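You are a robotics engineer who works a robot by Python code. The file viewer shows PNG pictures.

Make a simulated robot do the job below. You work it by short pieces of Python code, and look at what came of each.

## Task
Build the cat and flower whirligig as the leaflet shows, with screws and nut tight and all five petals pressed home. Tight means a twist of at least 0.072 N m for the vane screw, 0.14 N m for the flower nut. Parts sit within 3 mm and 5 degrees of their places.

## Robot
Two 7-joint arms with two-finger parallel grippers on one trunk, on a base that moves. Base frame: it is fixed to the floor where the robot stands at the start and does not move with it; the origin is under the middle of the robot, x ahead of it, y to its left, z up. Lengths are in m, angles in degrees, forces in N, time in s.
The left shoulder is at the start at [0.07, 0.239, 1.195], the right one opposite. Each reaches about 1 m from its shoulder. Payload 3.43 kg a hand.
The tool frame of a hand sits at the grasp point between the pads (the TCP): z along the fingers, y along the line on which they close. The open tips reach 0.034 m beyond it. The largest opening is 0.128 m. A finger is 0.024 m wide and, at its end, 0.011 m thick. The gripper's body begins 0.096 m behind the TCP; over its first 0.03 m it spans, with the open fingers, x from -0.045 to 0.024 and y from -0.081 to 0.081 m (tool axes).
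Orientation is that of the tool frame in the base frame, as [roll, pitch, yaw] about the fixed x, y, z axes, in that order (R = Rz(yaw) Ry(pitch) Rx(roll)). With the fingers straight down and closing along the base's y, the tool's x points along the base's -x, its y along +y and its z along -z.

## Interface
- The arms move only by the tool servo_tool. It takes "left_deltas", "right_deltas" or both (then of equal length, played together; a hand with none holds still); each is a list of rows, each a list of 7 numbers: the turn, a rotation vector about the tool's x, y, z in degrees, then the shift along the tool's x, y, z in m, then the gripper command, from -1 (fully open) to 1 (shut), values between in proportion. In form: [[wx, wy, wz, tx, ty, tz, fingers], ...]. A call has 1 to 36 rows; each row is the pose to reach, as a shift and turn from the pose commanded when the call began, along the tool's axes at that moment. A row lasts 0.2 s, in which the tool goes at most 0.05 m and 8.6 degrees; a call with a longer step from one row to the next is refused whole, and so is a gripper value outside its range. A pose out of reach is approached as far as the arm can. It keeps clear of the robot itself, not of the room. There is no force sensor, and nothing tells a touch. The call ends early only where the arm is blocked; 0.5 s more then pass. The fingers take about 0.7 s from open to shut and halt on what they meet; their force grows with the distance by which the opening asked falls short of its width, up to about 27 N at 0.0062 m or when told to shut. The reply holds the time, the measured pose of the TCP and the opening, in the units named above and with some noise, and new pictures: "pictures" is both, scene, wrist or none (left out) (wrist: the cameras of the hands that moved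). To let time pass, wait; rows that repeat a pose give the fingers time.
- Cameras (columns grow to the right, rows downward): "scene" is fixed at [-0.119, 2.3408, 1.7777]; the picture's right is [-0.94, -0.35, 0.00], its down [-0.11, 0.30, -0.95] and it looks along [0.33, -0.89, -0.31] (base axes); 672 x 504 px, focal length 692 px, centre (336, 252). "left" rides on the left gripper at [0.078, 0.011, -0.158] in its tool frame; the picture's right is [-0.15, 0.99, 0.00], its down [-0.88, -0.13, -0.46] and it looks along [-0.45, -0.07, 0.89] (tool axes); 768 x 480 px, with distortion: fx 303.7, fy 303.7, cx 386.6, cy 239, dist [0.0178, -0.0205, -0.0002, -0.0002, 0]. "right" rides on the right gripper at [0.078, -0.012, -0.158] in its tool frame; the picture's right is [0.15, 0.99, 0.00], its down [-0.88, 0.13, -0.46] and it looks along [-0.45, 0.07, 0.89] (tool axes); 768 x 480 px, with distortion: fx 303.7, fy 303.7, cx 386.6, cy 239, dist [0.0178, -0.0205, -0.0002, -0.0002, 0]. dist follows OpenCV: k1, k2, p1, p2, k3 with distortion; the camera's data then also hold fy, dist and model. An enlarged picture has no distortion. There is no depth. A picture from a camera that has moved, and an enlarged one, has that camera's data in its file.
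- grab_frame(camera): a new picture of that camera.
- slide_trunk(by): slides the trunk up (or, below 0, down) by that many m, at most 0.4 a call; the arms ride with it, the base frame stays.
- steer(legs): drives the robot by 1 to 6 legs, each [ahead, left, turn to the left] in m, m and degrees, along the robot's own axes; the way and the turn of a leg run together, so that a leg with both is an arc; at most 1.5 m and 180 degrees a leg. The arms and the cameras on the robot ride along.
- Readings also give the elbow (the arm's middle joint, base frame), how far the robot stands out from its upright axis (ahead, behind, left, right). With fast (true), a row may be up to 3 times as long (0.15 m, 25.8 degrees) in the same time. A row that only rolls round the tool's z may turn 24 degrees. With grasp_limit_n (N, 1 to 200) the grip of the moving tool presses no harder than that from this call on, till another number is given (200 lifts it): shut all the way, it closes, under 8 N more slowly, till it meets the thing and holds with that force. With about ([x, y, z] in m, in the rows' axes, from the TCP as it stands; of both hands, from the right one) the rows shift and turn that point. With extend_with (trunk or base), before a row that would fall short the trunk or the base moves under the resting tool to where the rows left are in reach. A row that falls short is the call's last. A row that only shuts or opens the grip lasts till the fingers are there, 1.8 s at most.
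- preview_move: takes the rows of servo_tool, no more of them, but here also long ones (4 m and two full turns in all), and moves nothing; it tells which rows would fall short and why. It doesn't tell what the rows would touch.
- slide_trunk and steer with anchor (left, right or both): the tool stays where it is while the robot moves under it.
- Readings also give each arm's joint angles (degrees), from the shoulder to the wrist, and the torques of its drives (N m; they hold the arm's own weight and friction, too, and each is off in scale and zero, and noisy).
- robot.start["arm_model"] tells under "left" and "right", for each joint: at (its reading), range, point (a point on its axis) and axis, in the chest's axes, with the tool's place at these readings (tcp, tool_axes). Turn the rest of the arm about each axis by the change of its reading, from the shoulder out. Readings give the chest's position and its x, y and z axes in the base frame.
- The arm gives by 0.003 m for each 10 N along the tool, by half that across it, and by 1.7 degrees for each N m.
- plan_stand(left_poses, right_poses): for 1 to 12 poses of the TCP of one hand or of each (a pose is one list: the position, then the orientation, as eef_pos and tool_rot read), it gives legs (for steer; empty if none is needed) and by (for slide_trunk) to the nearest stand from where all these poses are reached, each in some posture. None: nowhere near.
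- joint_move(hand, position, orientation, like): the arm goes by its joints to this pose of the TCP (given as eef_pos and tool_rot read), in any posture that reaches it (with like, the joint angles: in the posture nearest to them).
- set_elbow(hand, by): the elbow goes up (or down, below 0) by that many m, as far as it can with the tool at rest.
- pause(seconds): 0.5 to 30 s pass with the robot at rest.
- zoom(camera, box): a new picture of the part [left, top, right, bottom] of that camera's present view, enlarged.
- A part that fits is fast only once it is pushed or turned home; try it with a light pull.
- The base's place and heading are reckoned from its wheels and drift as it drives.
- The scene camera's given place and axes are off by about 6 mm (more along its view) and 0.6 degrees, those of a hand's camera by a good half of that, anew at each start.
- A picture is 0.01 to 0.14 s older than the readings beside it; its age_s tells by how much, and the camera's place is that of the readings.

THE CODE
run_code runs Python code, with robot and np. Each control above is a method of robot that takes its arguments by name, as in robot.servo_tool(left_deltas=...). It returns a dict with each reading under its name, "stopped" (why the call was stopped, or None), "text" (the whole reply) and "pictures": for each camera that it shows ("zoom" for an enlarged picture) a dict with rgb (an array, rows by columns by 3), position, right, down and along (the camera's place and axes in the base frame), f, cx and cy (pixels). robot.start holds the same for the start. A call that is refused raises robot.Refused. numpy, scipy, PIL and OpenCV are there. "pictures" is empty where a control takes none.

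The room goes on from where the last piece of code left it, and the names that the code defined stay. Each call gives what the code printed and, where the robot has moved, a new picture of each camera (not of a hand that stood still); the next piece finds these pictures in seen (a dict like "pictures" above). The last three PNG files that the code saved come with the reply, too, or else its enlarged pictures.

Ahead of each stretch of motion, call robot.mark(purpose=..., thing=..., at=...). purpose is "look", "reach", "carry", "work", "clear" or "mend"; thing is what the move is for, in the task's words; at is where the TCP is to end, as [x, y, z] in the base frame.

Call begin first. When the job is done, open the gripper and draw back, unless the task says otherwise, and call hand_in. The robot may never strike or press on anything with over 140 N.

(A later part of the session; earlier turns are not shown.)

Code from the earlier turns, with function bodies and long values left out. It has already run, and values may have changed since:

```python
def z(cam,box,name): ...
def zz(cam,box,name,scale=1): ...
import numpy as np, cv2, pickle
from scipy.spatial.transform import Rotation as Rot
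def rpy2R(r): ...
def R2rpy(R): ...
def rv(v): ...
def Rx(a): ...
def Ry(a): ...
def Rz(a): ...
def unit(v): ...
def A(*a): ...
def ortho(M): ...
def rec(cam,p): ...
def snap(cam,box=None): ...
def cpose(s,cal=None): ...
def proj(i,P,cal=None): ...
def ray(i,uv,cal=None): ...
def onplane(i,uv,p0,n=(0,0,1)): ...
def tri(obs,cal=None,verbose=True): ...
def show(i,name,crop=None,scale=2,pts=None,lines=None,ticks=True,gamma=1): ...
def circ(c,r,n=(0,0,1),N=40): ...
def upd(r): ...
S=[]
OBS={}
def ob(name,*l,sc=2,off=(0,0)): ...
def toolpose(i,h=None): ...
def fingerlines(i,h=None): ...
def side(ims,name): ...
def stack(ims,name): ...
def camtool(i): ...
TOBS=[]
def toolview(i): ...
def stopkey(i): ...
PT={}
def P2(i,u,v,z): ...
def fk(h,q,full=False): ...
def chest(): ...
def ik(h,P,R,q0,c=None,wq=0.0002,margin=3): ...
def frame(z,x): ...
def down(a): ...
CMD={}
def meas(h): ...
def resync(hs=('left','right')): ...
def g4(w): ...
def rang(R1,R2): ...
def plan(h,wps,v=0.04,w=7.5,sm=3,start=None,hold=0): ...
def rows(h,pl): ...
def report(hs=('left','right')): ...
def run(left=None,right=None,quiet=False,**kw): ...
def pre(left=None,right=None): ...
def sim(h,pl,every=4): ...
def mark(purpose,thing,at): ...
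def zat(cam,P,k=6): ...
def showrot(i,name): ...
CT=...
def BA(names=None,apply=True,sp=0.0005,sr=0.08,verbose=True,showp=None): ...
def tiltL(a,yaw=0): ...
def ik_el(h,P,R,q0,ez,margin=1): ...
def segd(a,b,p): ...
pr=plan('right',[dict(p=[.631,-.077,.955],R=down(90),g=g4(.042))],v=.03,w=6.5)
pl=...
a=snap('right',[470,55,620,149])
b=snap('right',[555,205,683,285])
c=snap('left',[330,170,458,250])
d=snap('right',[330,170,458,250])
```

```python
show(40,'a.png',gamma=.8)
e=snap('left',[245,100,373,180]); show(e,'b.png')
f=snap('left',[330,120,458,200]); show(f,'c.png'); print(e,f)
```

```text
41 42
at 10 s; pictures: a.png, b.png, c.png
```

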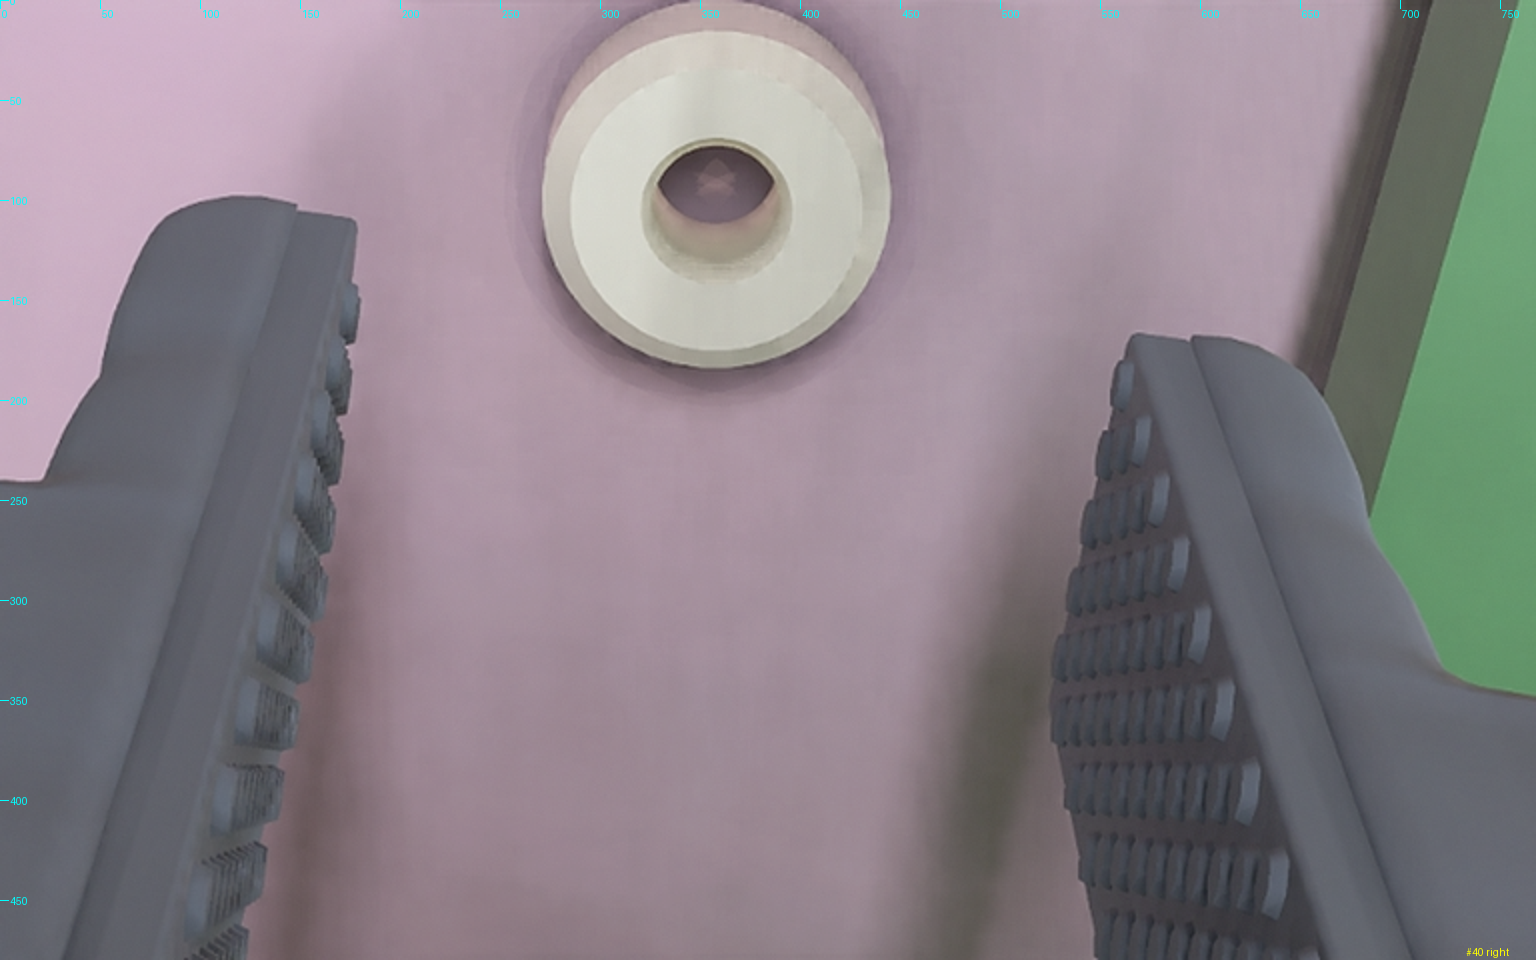

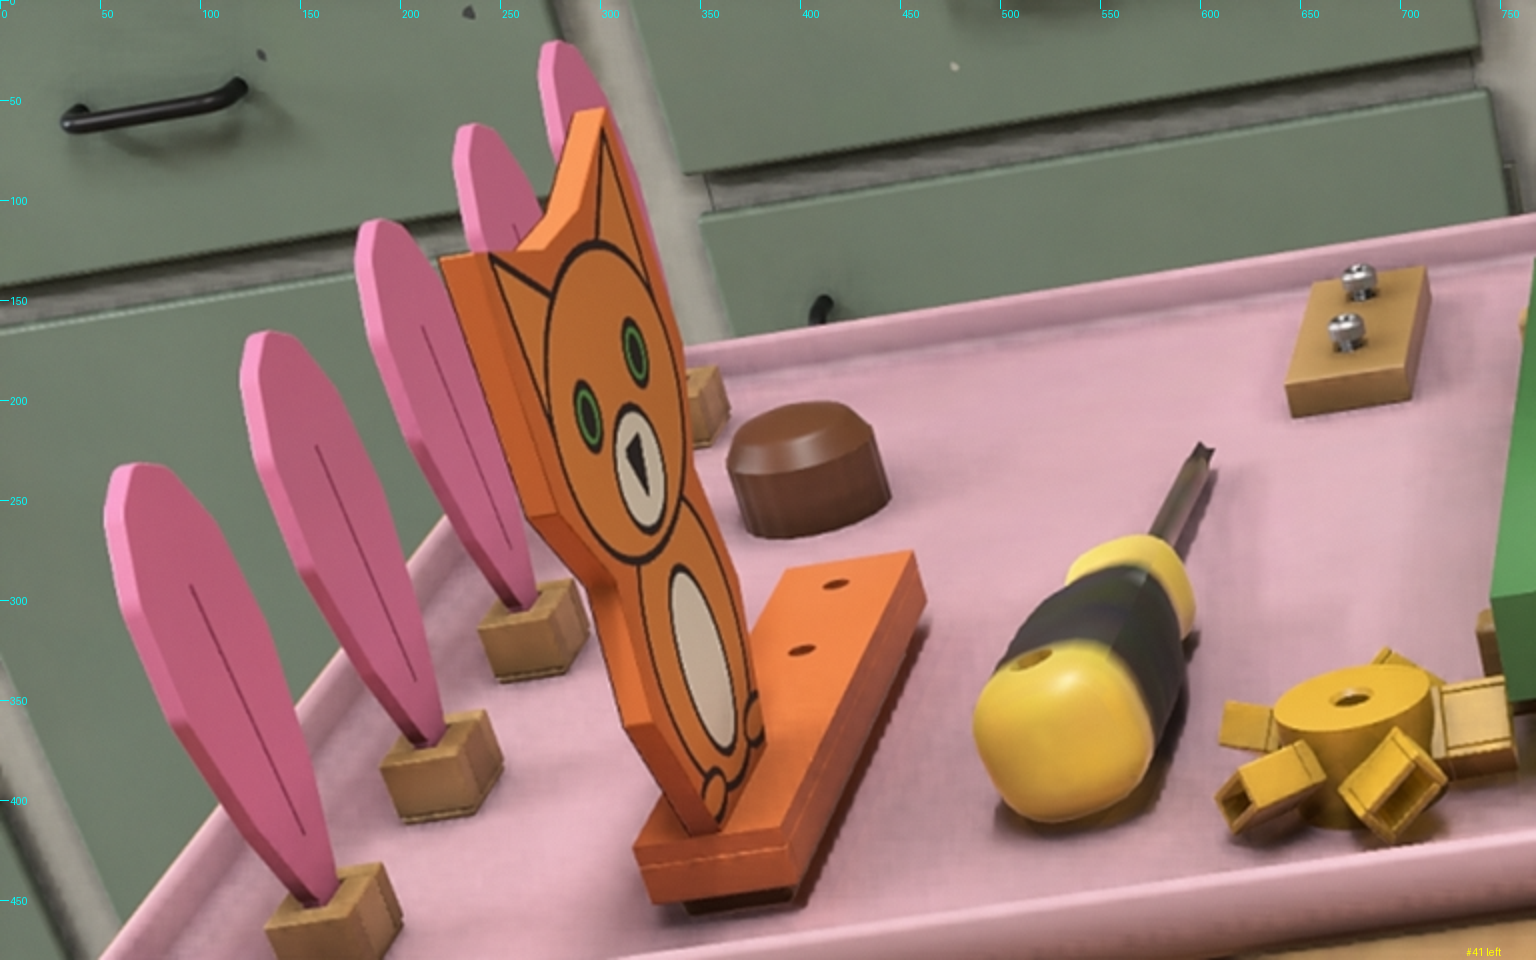

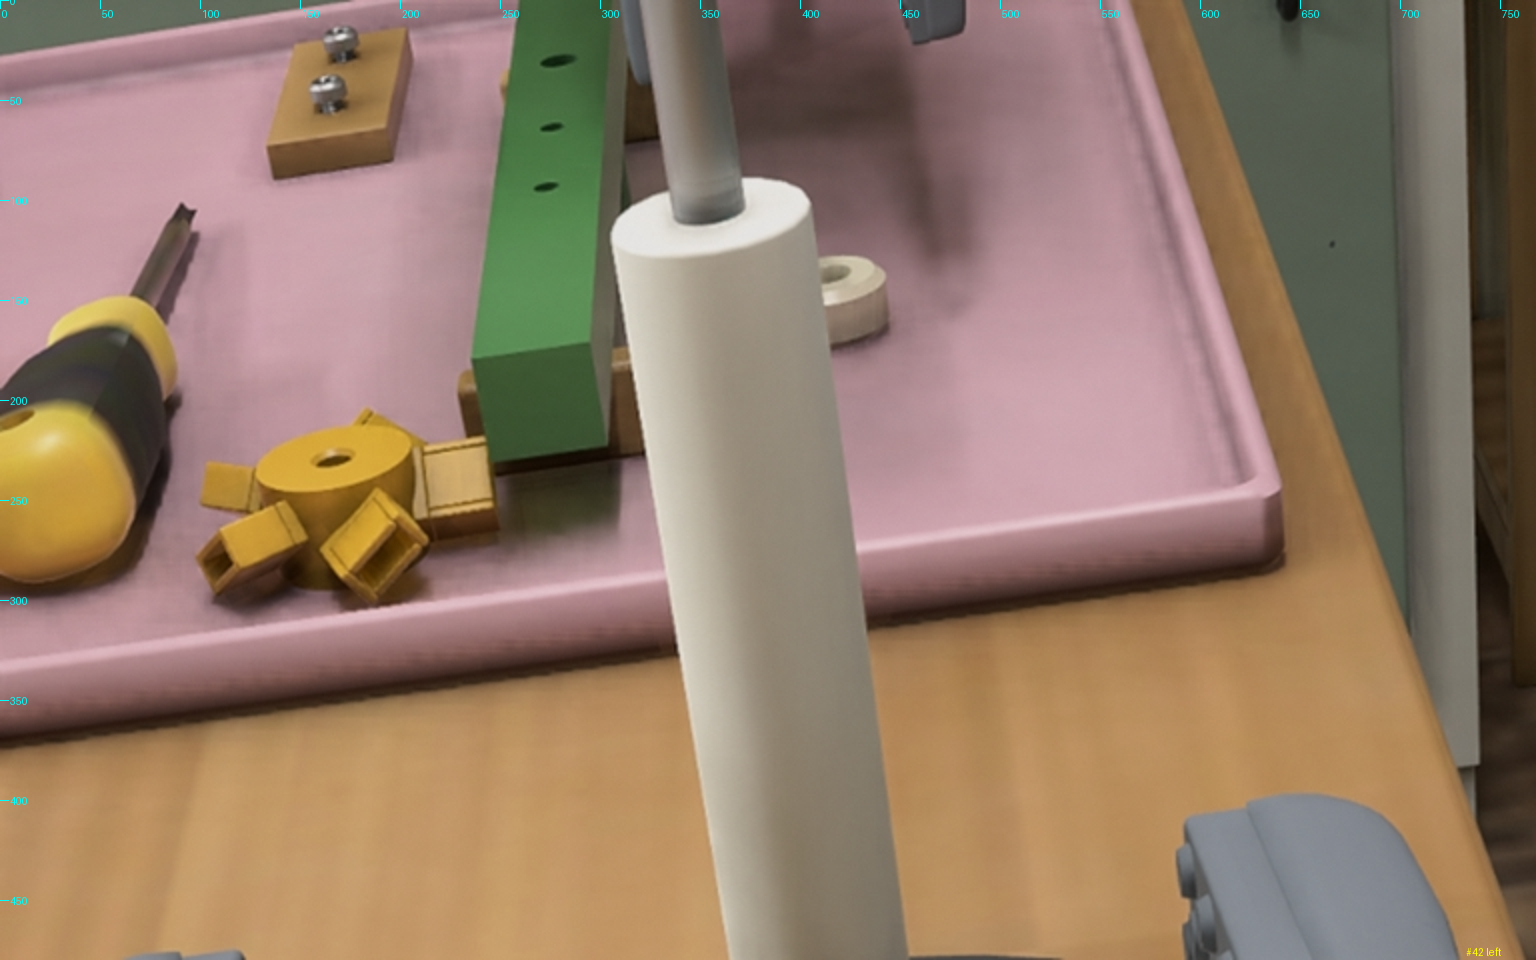

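```python
for i,u,v,sy,sx in[(40,357,217,-1,1),(40,1130,333,1,1),(39,241,351,-1,1),(39,1185,217,1,1)]: TOBS.append((i,(u/2,v/2),'tip',sy,sx))
TOBS=[t for t in TOBS if not(t[0]==15 and t[4]==-1)]
OBS['cTn']=[o for o in OBS['cTn'] if o[0]!=32]
ob('spacer',(40,716,209),(42,833,272)); ob('bh2',(34,1326,604),(42,545,187)); ob('hub',(37,754,521),(42,333,458)); ob('bTn',(37,167,138),(42,589,342)); ob('bTf',(37,515,211),(42,472,358)); ob('bTnb',(37,81,149),(42,608,445))
ob('ch1',(38,788,694),(41,835,584)); ob('ch2',(38,1060,261),(41,802,650)); ob('cFn',(38,515,827),(41,913,550)); ob('cFf',(38,857,882),(41,786,568)); ob('cFnb',(38,428,744),(41,927,601))
ob('pin',(35,754,442)); ob('post',(42,711,218)); ob('bh0',(42,558,61)); ob('bh1',(42,551,127)); ob('s1',(42,340,33)); ob('s2',(42,328,81)); ob('blkA',(42,408,29)); ob('blkB',(42,388,128)); ob('blkC',(42,267,146)); ob('blkD',(42,294,44))
ob('cE1',(41,605,107)); ob('cE1b',(41,574,113)); ob('cE2',(41,484,254)); ob('cE2b',(41,440,259)); ob('cTn',(41,781,829))
BA(sp=.0007,sr=.12);
```

```text
cost 42.07659333862388 n 394
left [-2.5982  1.3202  2.9339] [-0.0863 -0.1905 -0.1032] sd [0.14 0.35 0.62] [0.08 0.04 0.03]
right [-1.3303  2.6628 -1.8965] [-0.1023 -0.1348 -0.3342] sd [0.2  0.35 0.63] [0.08 0.05 0.03]
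scene [ 6.4308 -1.5492 -1.7799] [0.0276 0.0513 0.2279] sd [3.09 2.83 4.78] [0.06 0.07 0.11]
g [ 0.0118  0.0009  0.0336  0.0239 -0.1058  0.0292  0.0532] base [ 0.0006 -0.0018 -0.0001 -0.0011 -0.0032  0.0022]
left [0.5775 0.2384 1.2891] [ 0.26 -0.16  0.2 ] [0.08 0.13 0.07]
left [0.6344 0.6625 1.1476] [ 0.34  0.74 -0.01] [-0.04  0.16  0.08]
left [0.7187 0.3421 1.2894] [-0.81 -0.69 -0.12] [ 0.02 -0.05  0.01]
right [ 0.3864 -0.2534  1.3505] [-0.21  0.11 -0.3 ] [-0.04 -0.07 -0.02]
right [ 0.5268 -0.153   1.3512] [0.43 0.45 0.19] [-0.02  0.13  0.1 ]
right [0.6173 0.0017 1.1145] [ 0.61  0.72 -0.38] [-0.05  0.01  0.06]
big spacer 42 [-2.8894  0.9016]
big cE2 41 [-4.4064  0.0322]
pin [0.6451 0.2663 1.0556] sd [0.5 0.7 0.7]
post [0.6451 0.2664 1.0101] sd [0.5 0.7 0.7]
bh0 [ 0.6814 -0.1545  0.9058] sd [0.6 0.7 0.8]
bh1 [ 0.6826 -0.1096  0.9058] sd [0.6 0.6 0.8]
bh2 [ 0.6836 -0.0727  0.9058] sd [0.6 0.6 0.8]
spacer [ 0.6302 -0.0765  0.8781] sd [0.6 0.6 0.8]
hub [0.7274 0.0007 0.8857] sd [0.6 0.6 0.8]
blkA [ 0.7272 -0.31    0.8746] sd [0.8 0.9 0.9]
blkB [ 0.7294 -0.2308  0.8746] sd [0.7 0.8 0.9]
blkC [ 0.7588 -0.2315  0.8746] sd [0.8 0.8 0.9]
blkD [ 0.7568 -0.3111  0.8747] sd [0.8 0.9 1. ]
bFn [ 0.6678 -0.2539  0.9057] sd [0.7 0.8 0.8]
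bFf [ 0.6895 -0.2544  0.9058] sd [0.7 0.8 0.8]
bTn [0.675  0.0155 0.9057] sd [0.6 0.6 0.8]
bTf [0.6968 0.0149 0.9059] sd [0.6 0.6 0.8]
bTnb [0.675  0.0155 0.886 ] sd [0.6 0.6 0.8]
bFnb [ 0.6676 -0.2535  0.8862] sd [0.7 0.8 0.9]
s1 [ 0.7425 -0.2911  0.8819] sd [0.8 0.9 1. ]
s2 [ 0.7435 -0.251   0.8819] sd [0.8 0.8 0.9]
sdtip [ 0.776  -0.2027  0.8718] sd [0.7 0.8 0.9]
ch1 [ 0.8475 -0.1131  0.8837] sd [0.8 0.7 0.9]
ch2 [ 0.8485 -0.0762  0.8837] sd [0.7 0.7 0.9]
cFn [ 0.8328 -0.1278  0.8835] sd [0.7 0.7 0.9]
cFf [ 0.8615 -0.1284  0.8837] sd [0.8 0.7 0.9]
cTn [0.8367 0.0151 0.8829] sd [0.7 0.7 0.9]
cE1 [ 0.8459 -0.05    0.9983] sd [0.8 1.2 1. ]
cE1b [ 0.8523 -0.051   0.9979] sd [0.8 1.2 1. ]
cE2 [0.8482 0.0394 0.998 ] sd [0.8 1.  0.9]
cE2b [0.8545 0.0388 0.998 ] sd [0.7 1.  0.9]
cFnb [ 0.8329 -0.1276  0.8719] sd [0.8 0.8 1. ]
at 10 s; pictures: none, as the robot has not moved
```

```python
lib3=r'''
def campose_tool(i):
    s=S[i]; t,Rc=CT[s['cam']]; R=s['R']@Rc.T; return s['pos']-R@t,R
def fused(h,i=None):
    if i is None: i=snap(h); a=campose_tool(i); b=meas(h); S.pop()
    else: a=campose_tool(i); b=toolpose(i)[:2]
    return (a[0]+b[0])/2,ortho(a[1]+b[1])
def sync(h,k=0.5,verbose=True):
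    p,R=fused(h); pc,Rc=CMD[h]; d=Rot.from_matrix(R@Rc.T).as_rotvec()
    if verbose: print('sync',h,np.round((p-pc)*1000,2),np.round(np.degrees(d),2))
    CMD[h]=(pc+k*(p-pc),Rot.from_rotvec(k*d).as_matrix()@Rc)
def repose(i,T=None):
    """give picture i the camera pose that follows from tool pose T (default: my estimate of the commanded pose)"""
    s=S[i]; p,R=T or CMD[s['cam']]; t,Rc=CT[s['cam']]
    s.setdefault('raw',(s['pos'],s['R'])); s['pos']=p+R@t; s['R']=R@Rc; s['T']=(p,R); return i
def zc(cam,P,k=6,T=None):
    i=zat(cam,P,k)
    return i if cam=='scene' else repose(i,T)
def flines(i,h=None):
    h=h or S[i]['cam']; p,R=S[i].get('T') if h==S[i]['cam'] and 'T' in S[i] else CMD[h]; g=S[i]['st'][h+'_finger_gap']
    return [[p+R@A(x,sy*(g/2+.0009),z) for x,z in[(.0118,-.05),(.0118,.0336),(-.0118,.0336),(-.0118,-.05)]] for sy in(-1,1)]
'''
exec(lib3)
print(fused('right'),CMD['right'])
sync('right',1); sync('left',1)
i=repose(snap('right',[330,170,458,250]))
P=onplane(i,(716/2,209/2),.878); print(P)
print('dia',np.linalg.norm(onplane(i,(542/2,200/2),.876)-onplane(i,(891/2,200/2),.876)),'hole chamfer',np.linalg.norm(onplane(i,(641/2,209/2),.878)-onplane(i,(793/2,209/2),.878)),np.linalg.norm(onplane(i,(651/2,205/2),.877)-onplane(i,(782/2,205/2),.877)))
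```

```text
(array([ 0.6294, -0.0762,  0.9566]), array([[-0.0018,  1.    ,  0.0009],
       [ 1.    ,  0.0018, -0.0051],
       [-0.0051,  0.0009, -1.    ]])) (array([ 0.631, -0.077,  0.955]), array([[-0.,  1., -0.],
       [ 1.,  0.,  0.],
       [ 0., -0., -1.]]))
sync right [-1.57  0.81  1.62] [-0.29 -0.05  0.1 ]
sync left [-0.07  0.88  3.54] [-0.07 -0.35  0.13]
[ 0.6297 -0.0753  0.878 ]
dia 0.023901149641924697 hole chamfer 0.010335620366051537 0.008940191798102359
at 10 s; pictures: 078_zoom.png
```

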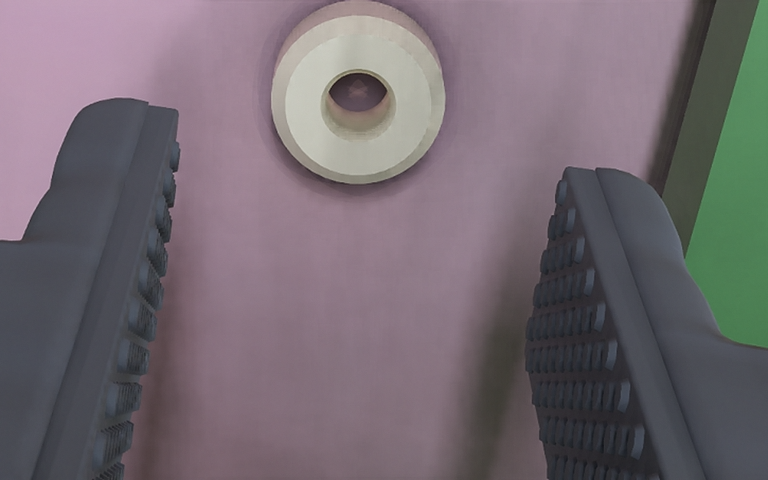

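```python
T=[.6299,-.0756,.9022]
mark('reach','spacer',T)
pr=plan('right',[dict(p=T,R=down(90),g=g4(.036))],v=.018,sm=2)
pr+=[(A(*T),down(90),1.0)]
r=run(None,pr,grasp_limit_n=15)
sync('right',0)
a=zc('right',PT['spacer'],6); show(a,'a.png',lines=flines(a)+[circ([T[0],T[1],.878],.00515)])
```

```text
t 12.2 rows 6 chest [0.1465, 0.1026, 1.2899]
R [ 0.6305 -0.0756  0.9012] err mm [ 0.6  0.  -1. ] deg [ 0.2  0.  -0. ] gap 0.0229 
   q [71.6, 42.1, -92.2, 120.3, -109.4, 84.2, -10.6] tau [23.92, 1.4, 7.69, 2.41, 0.02, 0.46, 0.16]
sync right [ 1.01 -0.07 -0.89] [0.19 0.03 0.07]
at 12 s; pictures: scene, right, a.png
```

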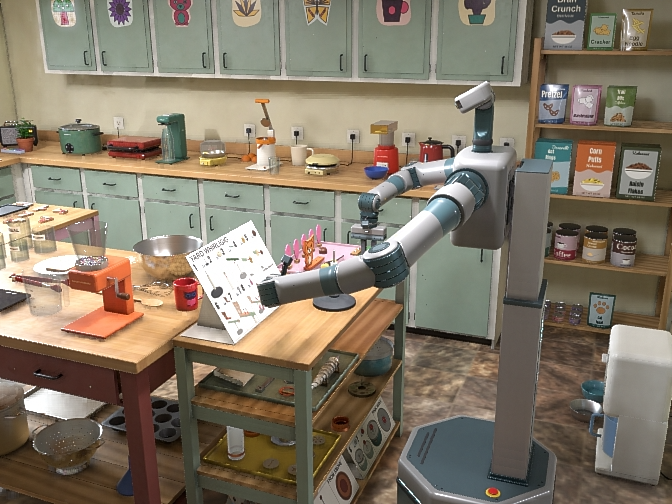

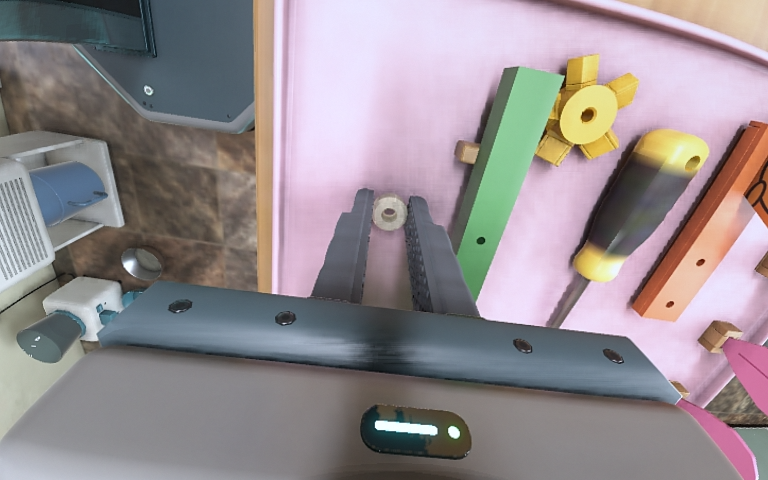

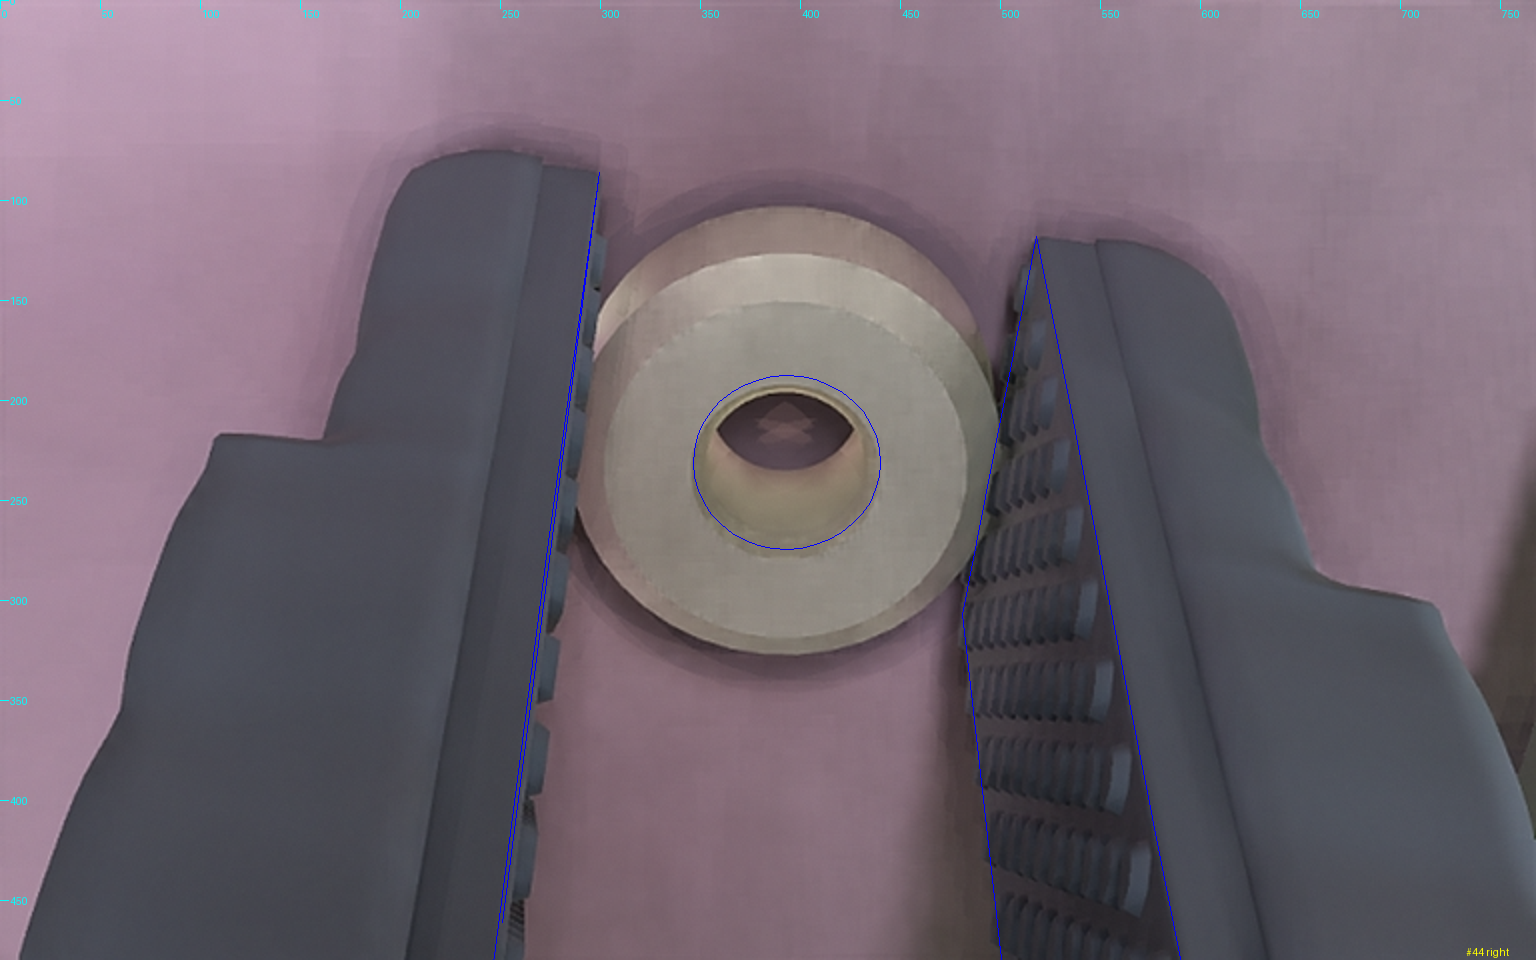

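```python
sync('right',.5)
def tray(i,uv):
    s=toolview(i); S.append(s); o,d=ray(len(S)-1,uv); S.pop(); return o,d
def tplane(i,uv,val,ax=2):
    o,d=tray(i,uv); return o+d*(val-o[ax])/d[ax]
sp_t=tplane(44,(785/2,470/2),.0236); print('spacer top in tool',sp_t)
T=[.6451,.2663,1.142]
mark('carry','spacer',[.6451,.2663,1.046])
pr=plan('right',[dict(p=[.63,-.07,.97],v=.03),dict(p=[.64,.12,1.15]),dict(p=T,R=down(90))],v=.04,sm=3)
r=run(None,pr)
sync('right',.4)
a=zc('right',PT['pin'],6); show(a,'a.png',lines=[circ(PT['pin'],.003),circ(PT['post'],.011)])
```

```text
sync right [ 1.01 -0.07 -0.89] [0.19 0.03 0.07]
spacer top in tool [-0.0002 -0.0001  0.0236]
t 15.9 rows 16 chest [0.1487, 0.1051, 1.2927]
R [0.6476 0.2668 1.1412] err mm [ 2.5  0.5 -0.8] deg [ 0.1  0.  -0. ] gap 0.0229 
   q [94.6, -4.3, -81.7, 89.5, -85.7, 97.7, 4.4] tau [27.57, 0.5, 8.74, -1.13, 0.14, 0.24, 0.06]
sync right [ 2.72  0.11 -0.91] [ 0.17 -0.01  0.11]
at 16 s; pictures: scene, right, a.png
```

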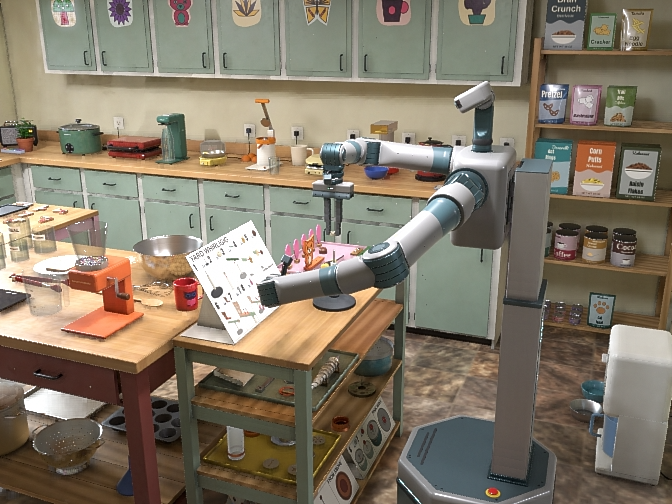

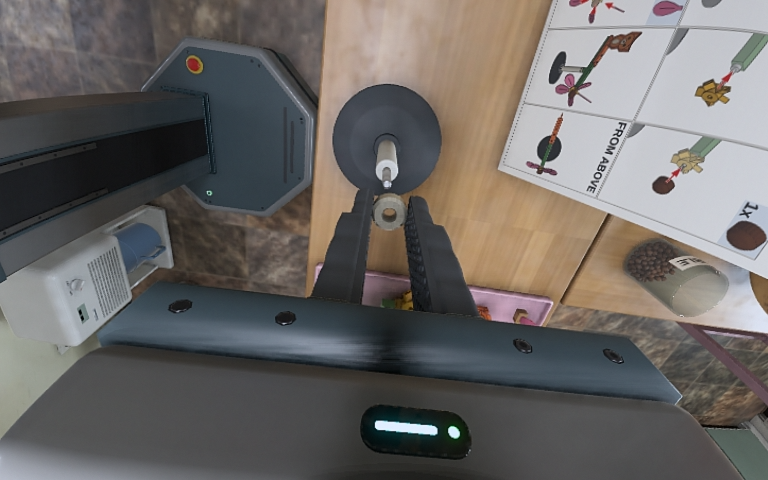

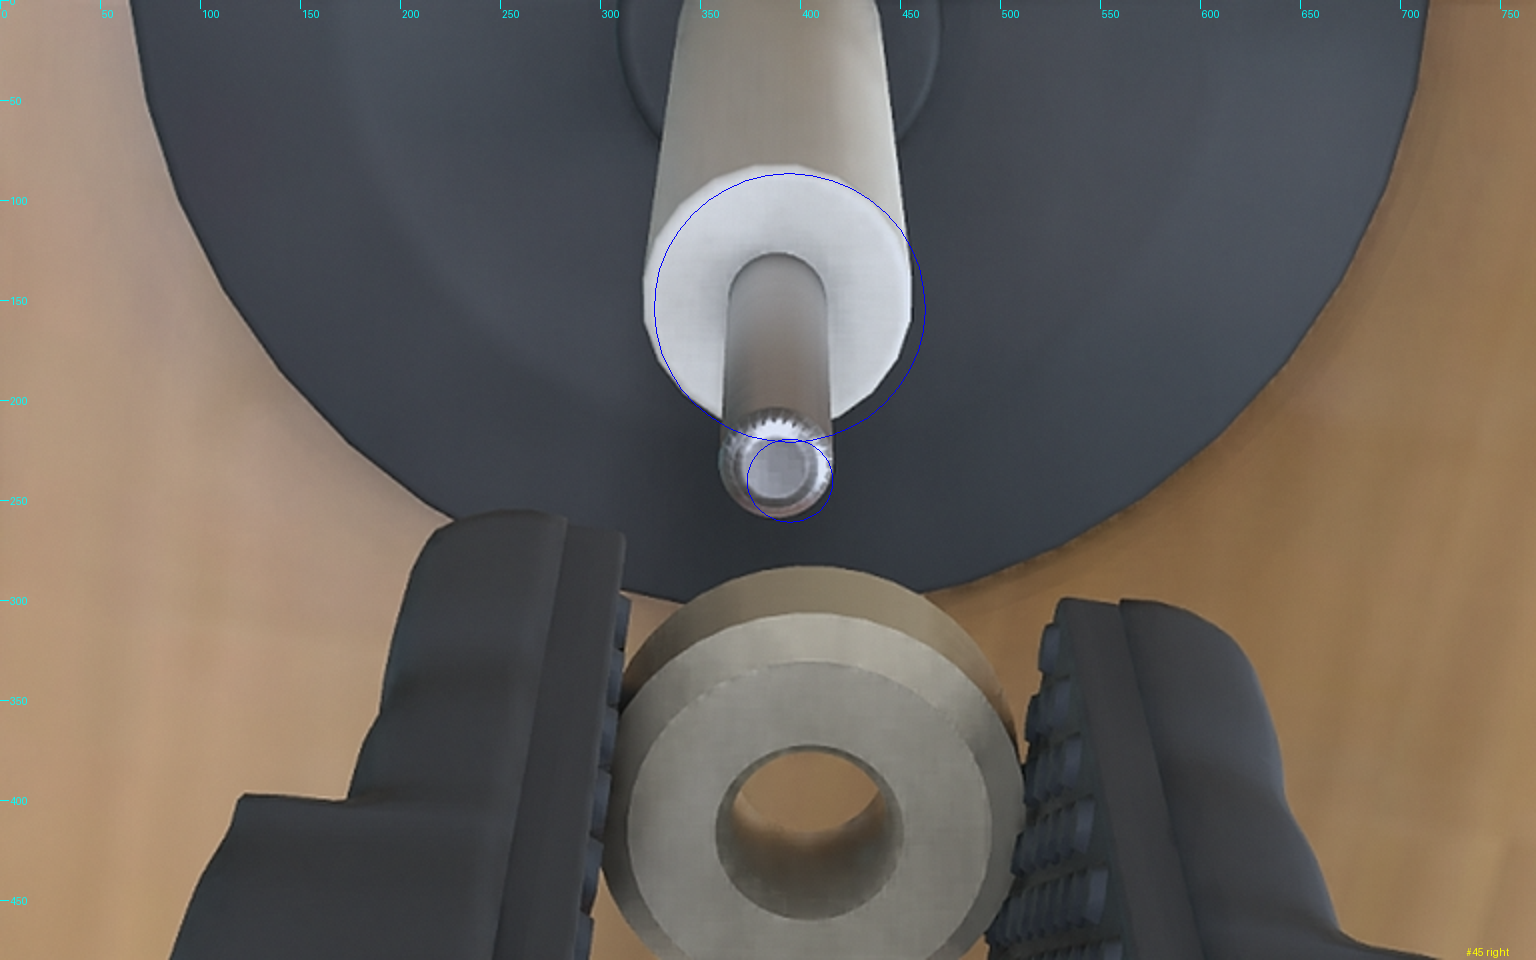

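```python
sync('right',.7); repose(45)
Pp=onplane(45,(777/2,468/2),1.0556); Pq=onplane(45,(778/2,297/2),1.0101); print(Pp,Pq)
T=A(Pp[0]+.0001,Pp[1]+.0002,1.0556+.0356+.003)
pr=plan('right',[dict(p=T,R=down(90))],v=.02,sm=2)
r=run(None,pr)
sync('right',0)
b=zc('left',PT['pin']+A(0,0,.005),6); show(b,'b.png',lines=flines(b,'right'))
```

```text
sync right [ 1.63  0.06 -0.55] [ 0.1  -0.01  0.07]
[0.6452 0.2674 1.0556] [0.6451 0.2677 1.0101]
t 17.2 rows 5 chest [0.1487, 0.105, 1.2927]
R [0.6439 0.2656 1.0948] err mm [-1.4 -2.   0.6] deg [ 0.1  0.1 -0.4] gap 0.0229 
   q [91.1, -4.2, -84.8, 90.9, -89.1, 94.9, 5.6] tau [26.56, -0.35, 9.52, -0.38, 0.05, 0.25, 0.02]
sync right [-1.05 -1.17  0.65] [ 0.08  0.08 -0.35]
at 17 s; pictures: scene, right, b.png
```

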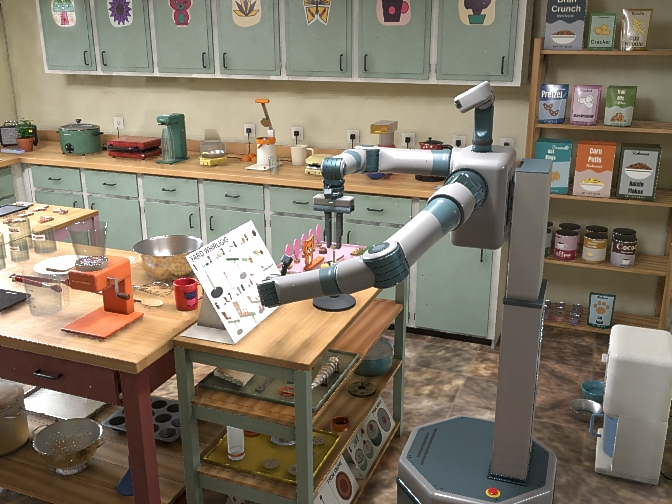

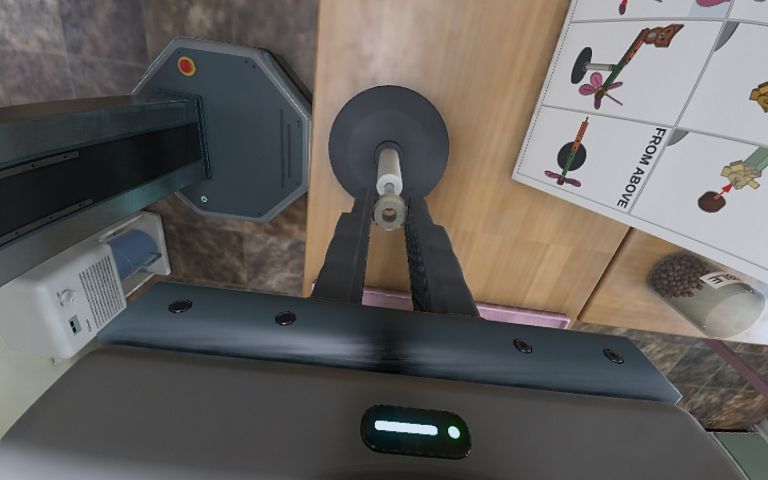

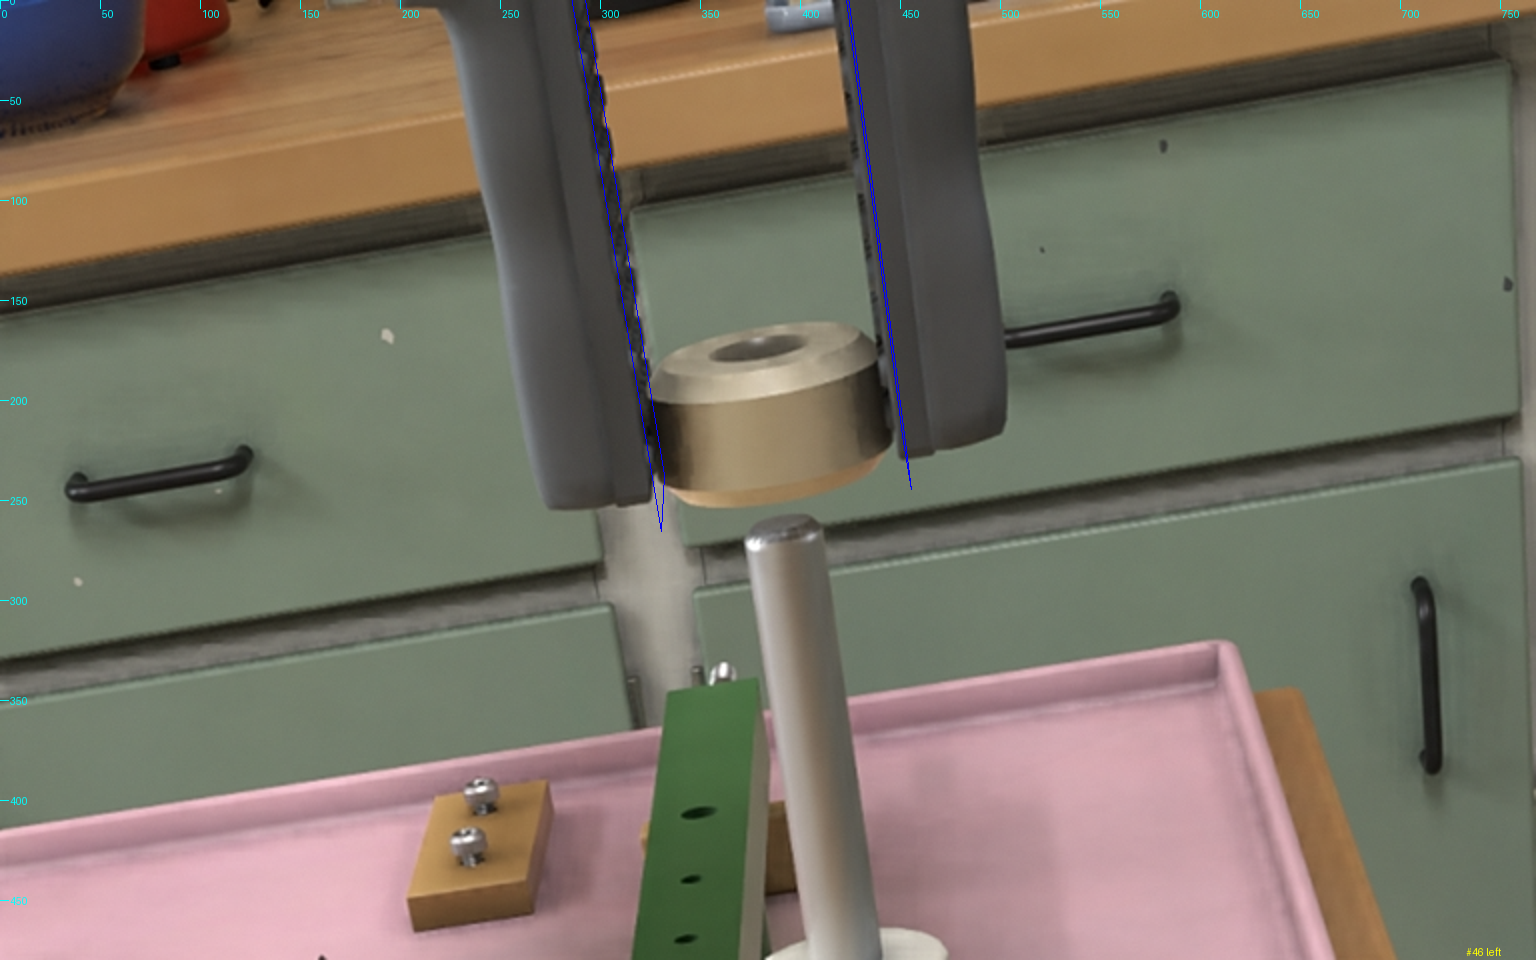

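```python
a=zc('right',PT['pin'],6); show(a,'a.png',lines=[circ(Pp,.003),circ([Pp[0],Pp[1],1.0101],.011)])
c=zc('scene',PT['pin'],6); show(c,'c.png',crop=[236,170,436,320],scale=6)
```

```text
at 17 s; pictures: a.png, c.png
```

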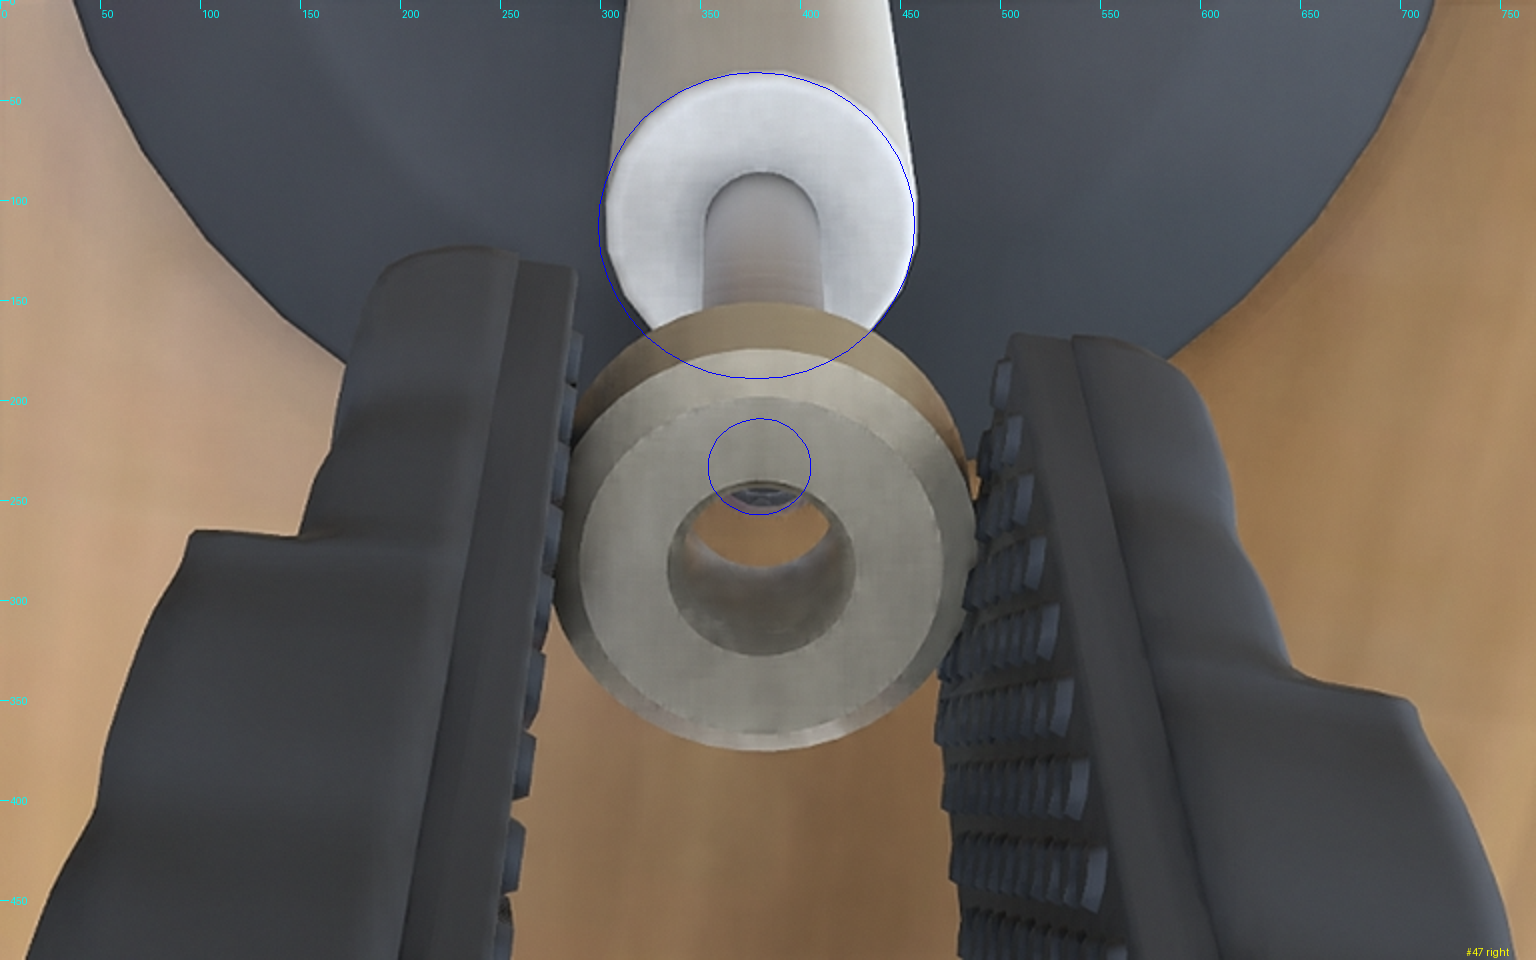

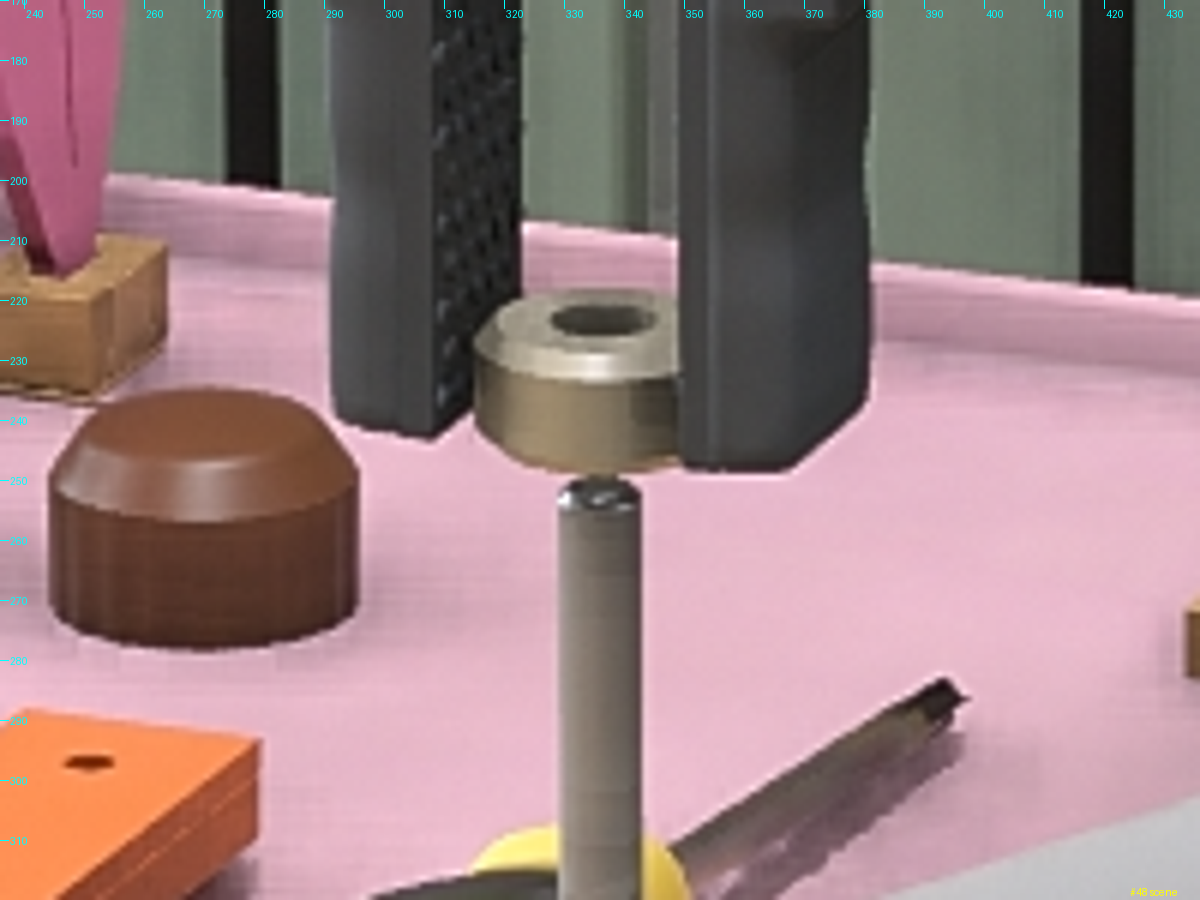

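```python
p=CMD['right'][0]
pr=plan('right',[dict(p=p+A(.0002,0,-.012),v=.004),dict(p=p+A(.0002,0,-.0493),v=.01)],sm=1.5)
r=run(None,pr)
sync('right',0)
b=zc('left',PT['post']+A(0,0,.015),6); show(b,'b.png')
```

```text
t 19.4 rows 9 chest [0.1486, 0.105, 1.2927]
R [0.646  0.2664 1.0467] err mm [ 0.5 -1.2  1.8] deg [ 0.1  0.1 -0.4] gap 0.0229 
   q [87.4, -4.0, -88.1, 91.0, -92.8, 91.9, 5.4] tau [27.23, -0.17, 8.56, 0.14, -0.09, 0.24, 0.12]
sync right [ 0.38 -1.21  1.57] [ 0.1   0.1  -0.31]
at 19 s; pictures: scene, right, b.png
```

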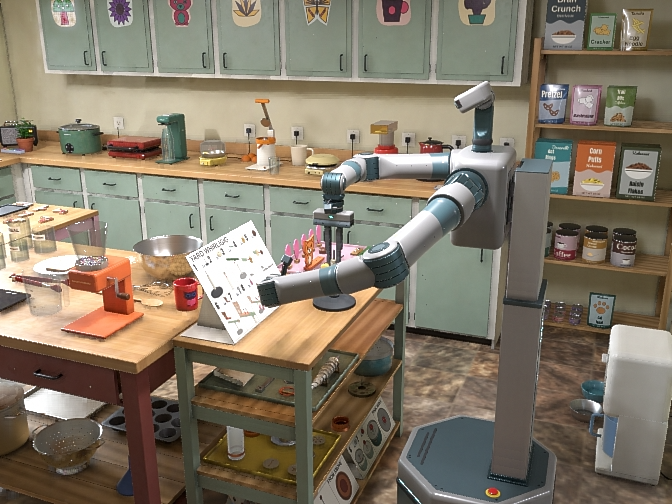

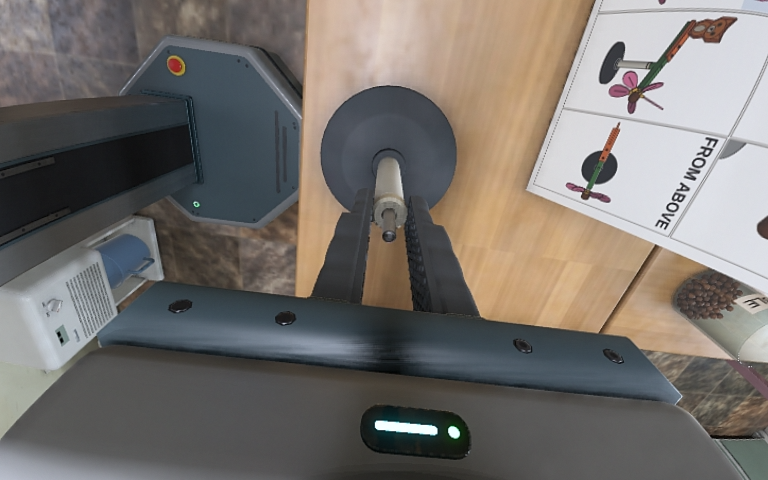

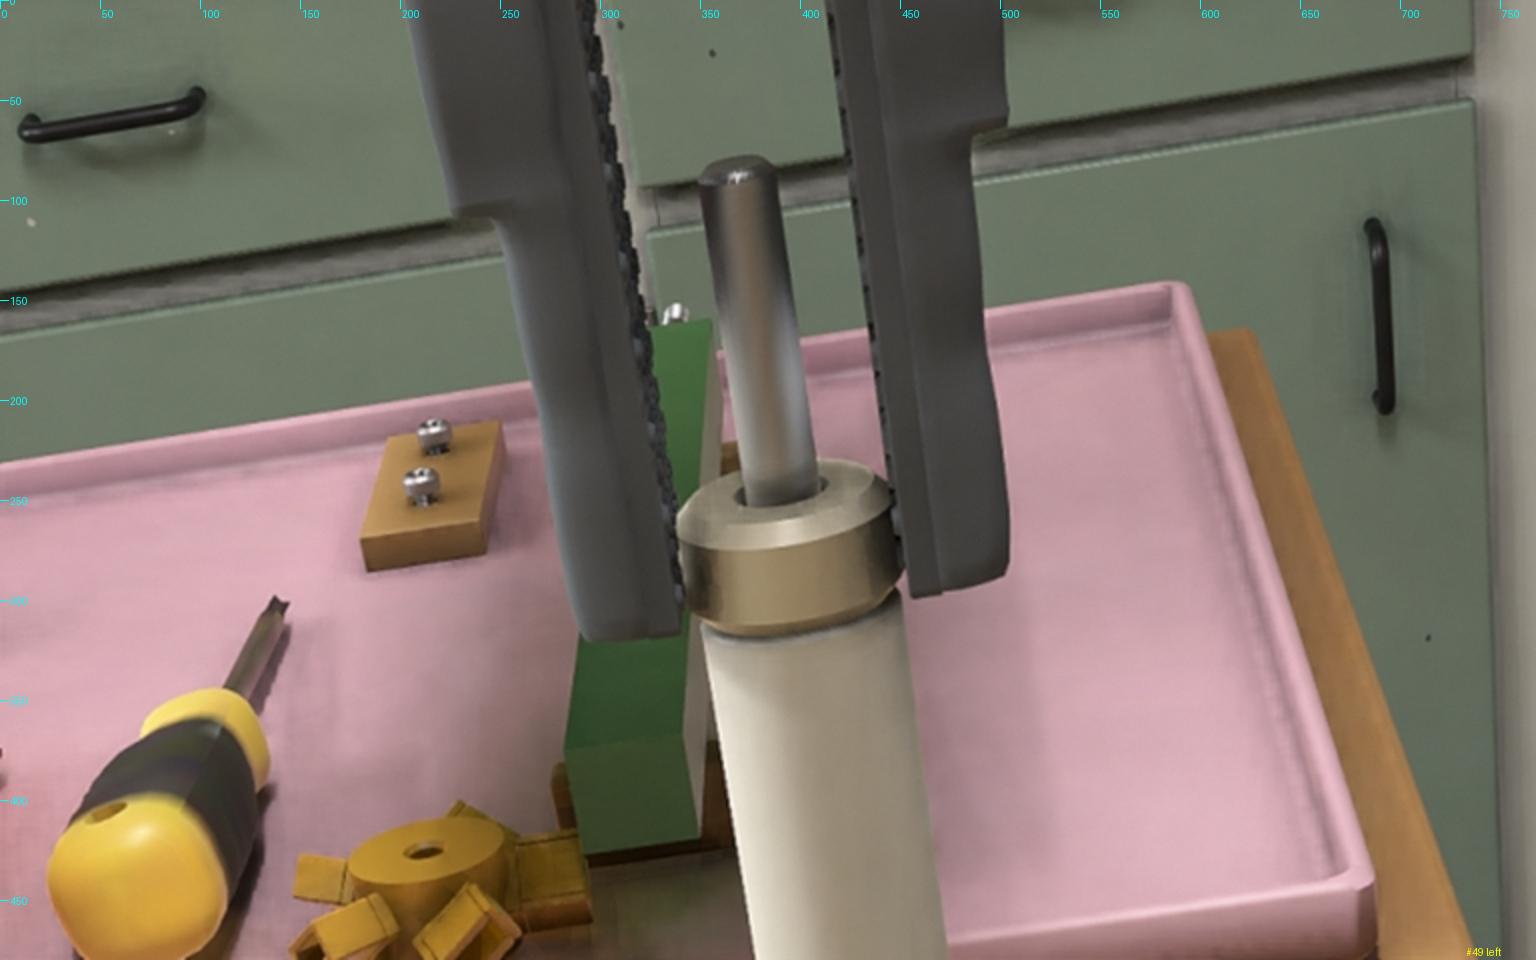

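```python
ref_pin=zc('right',PT['pin'],2)
sync('right',.7)
PINR=CMD['right'][0].copy(); print('tcp on pin',PINR)
p,R=CMD['right']
mark('clear','spacer',p+A(0,0,.07))
pr=plan('right',[dict(g=g4(.036),n=1.5),dict(p=p+A(0,0,.075),g=g4(.045),v=.035)],sm=1.5)
run(None,pr,quiet=True)
mark('reach','beam',[.6814,-.1545,.921])
pr=plan('right',[dict(p=[.655,.17,1.125]),dict(p=[.6814,-.1545,.985],R=down(88.47))],v=.042,sm=3)
r=run(None,pr)
sync('right',.8)
a=zc('right',PT['bh0']+A(0,.02,0),3); show(a,'a.png',pts=[PT['bh0'],PT['bh1'],PT['bh2']],lines=flines(a)+[[PT['bFn'],PT['bTn']],[PT['bFf'],PT['bTf']]])
```

```text
sync right [ 0.38 -1.21  1.57] [ 0.1   0.1  -0.31]
tcp on pin [0.6457 0.2667 1.046 ]
t 25.2 rows 14 chest [0.1461, 0.1024, 1.2919]
R [ 0.6812 -0.1561  0.9854] err mm [-0.2 -1.6  0.4] deg [-0.1  -0.1   0.23] gap 0.0447 
   q [79.9, 50.6, -87.8, 115.9, -98.5, 87.7, -23.3] tau [23.19, 1.36, 7.92, 0.52, 0.02, 0.38, 0.1]
sync right [-0.73 -1.32  0.32] [-0.14 -0.04  0.24]
at 25 s; pictures: scene, right, a.png
```

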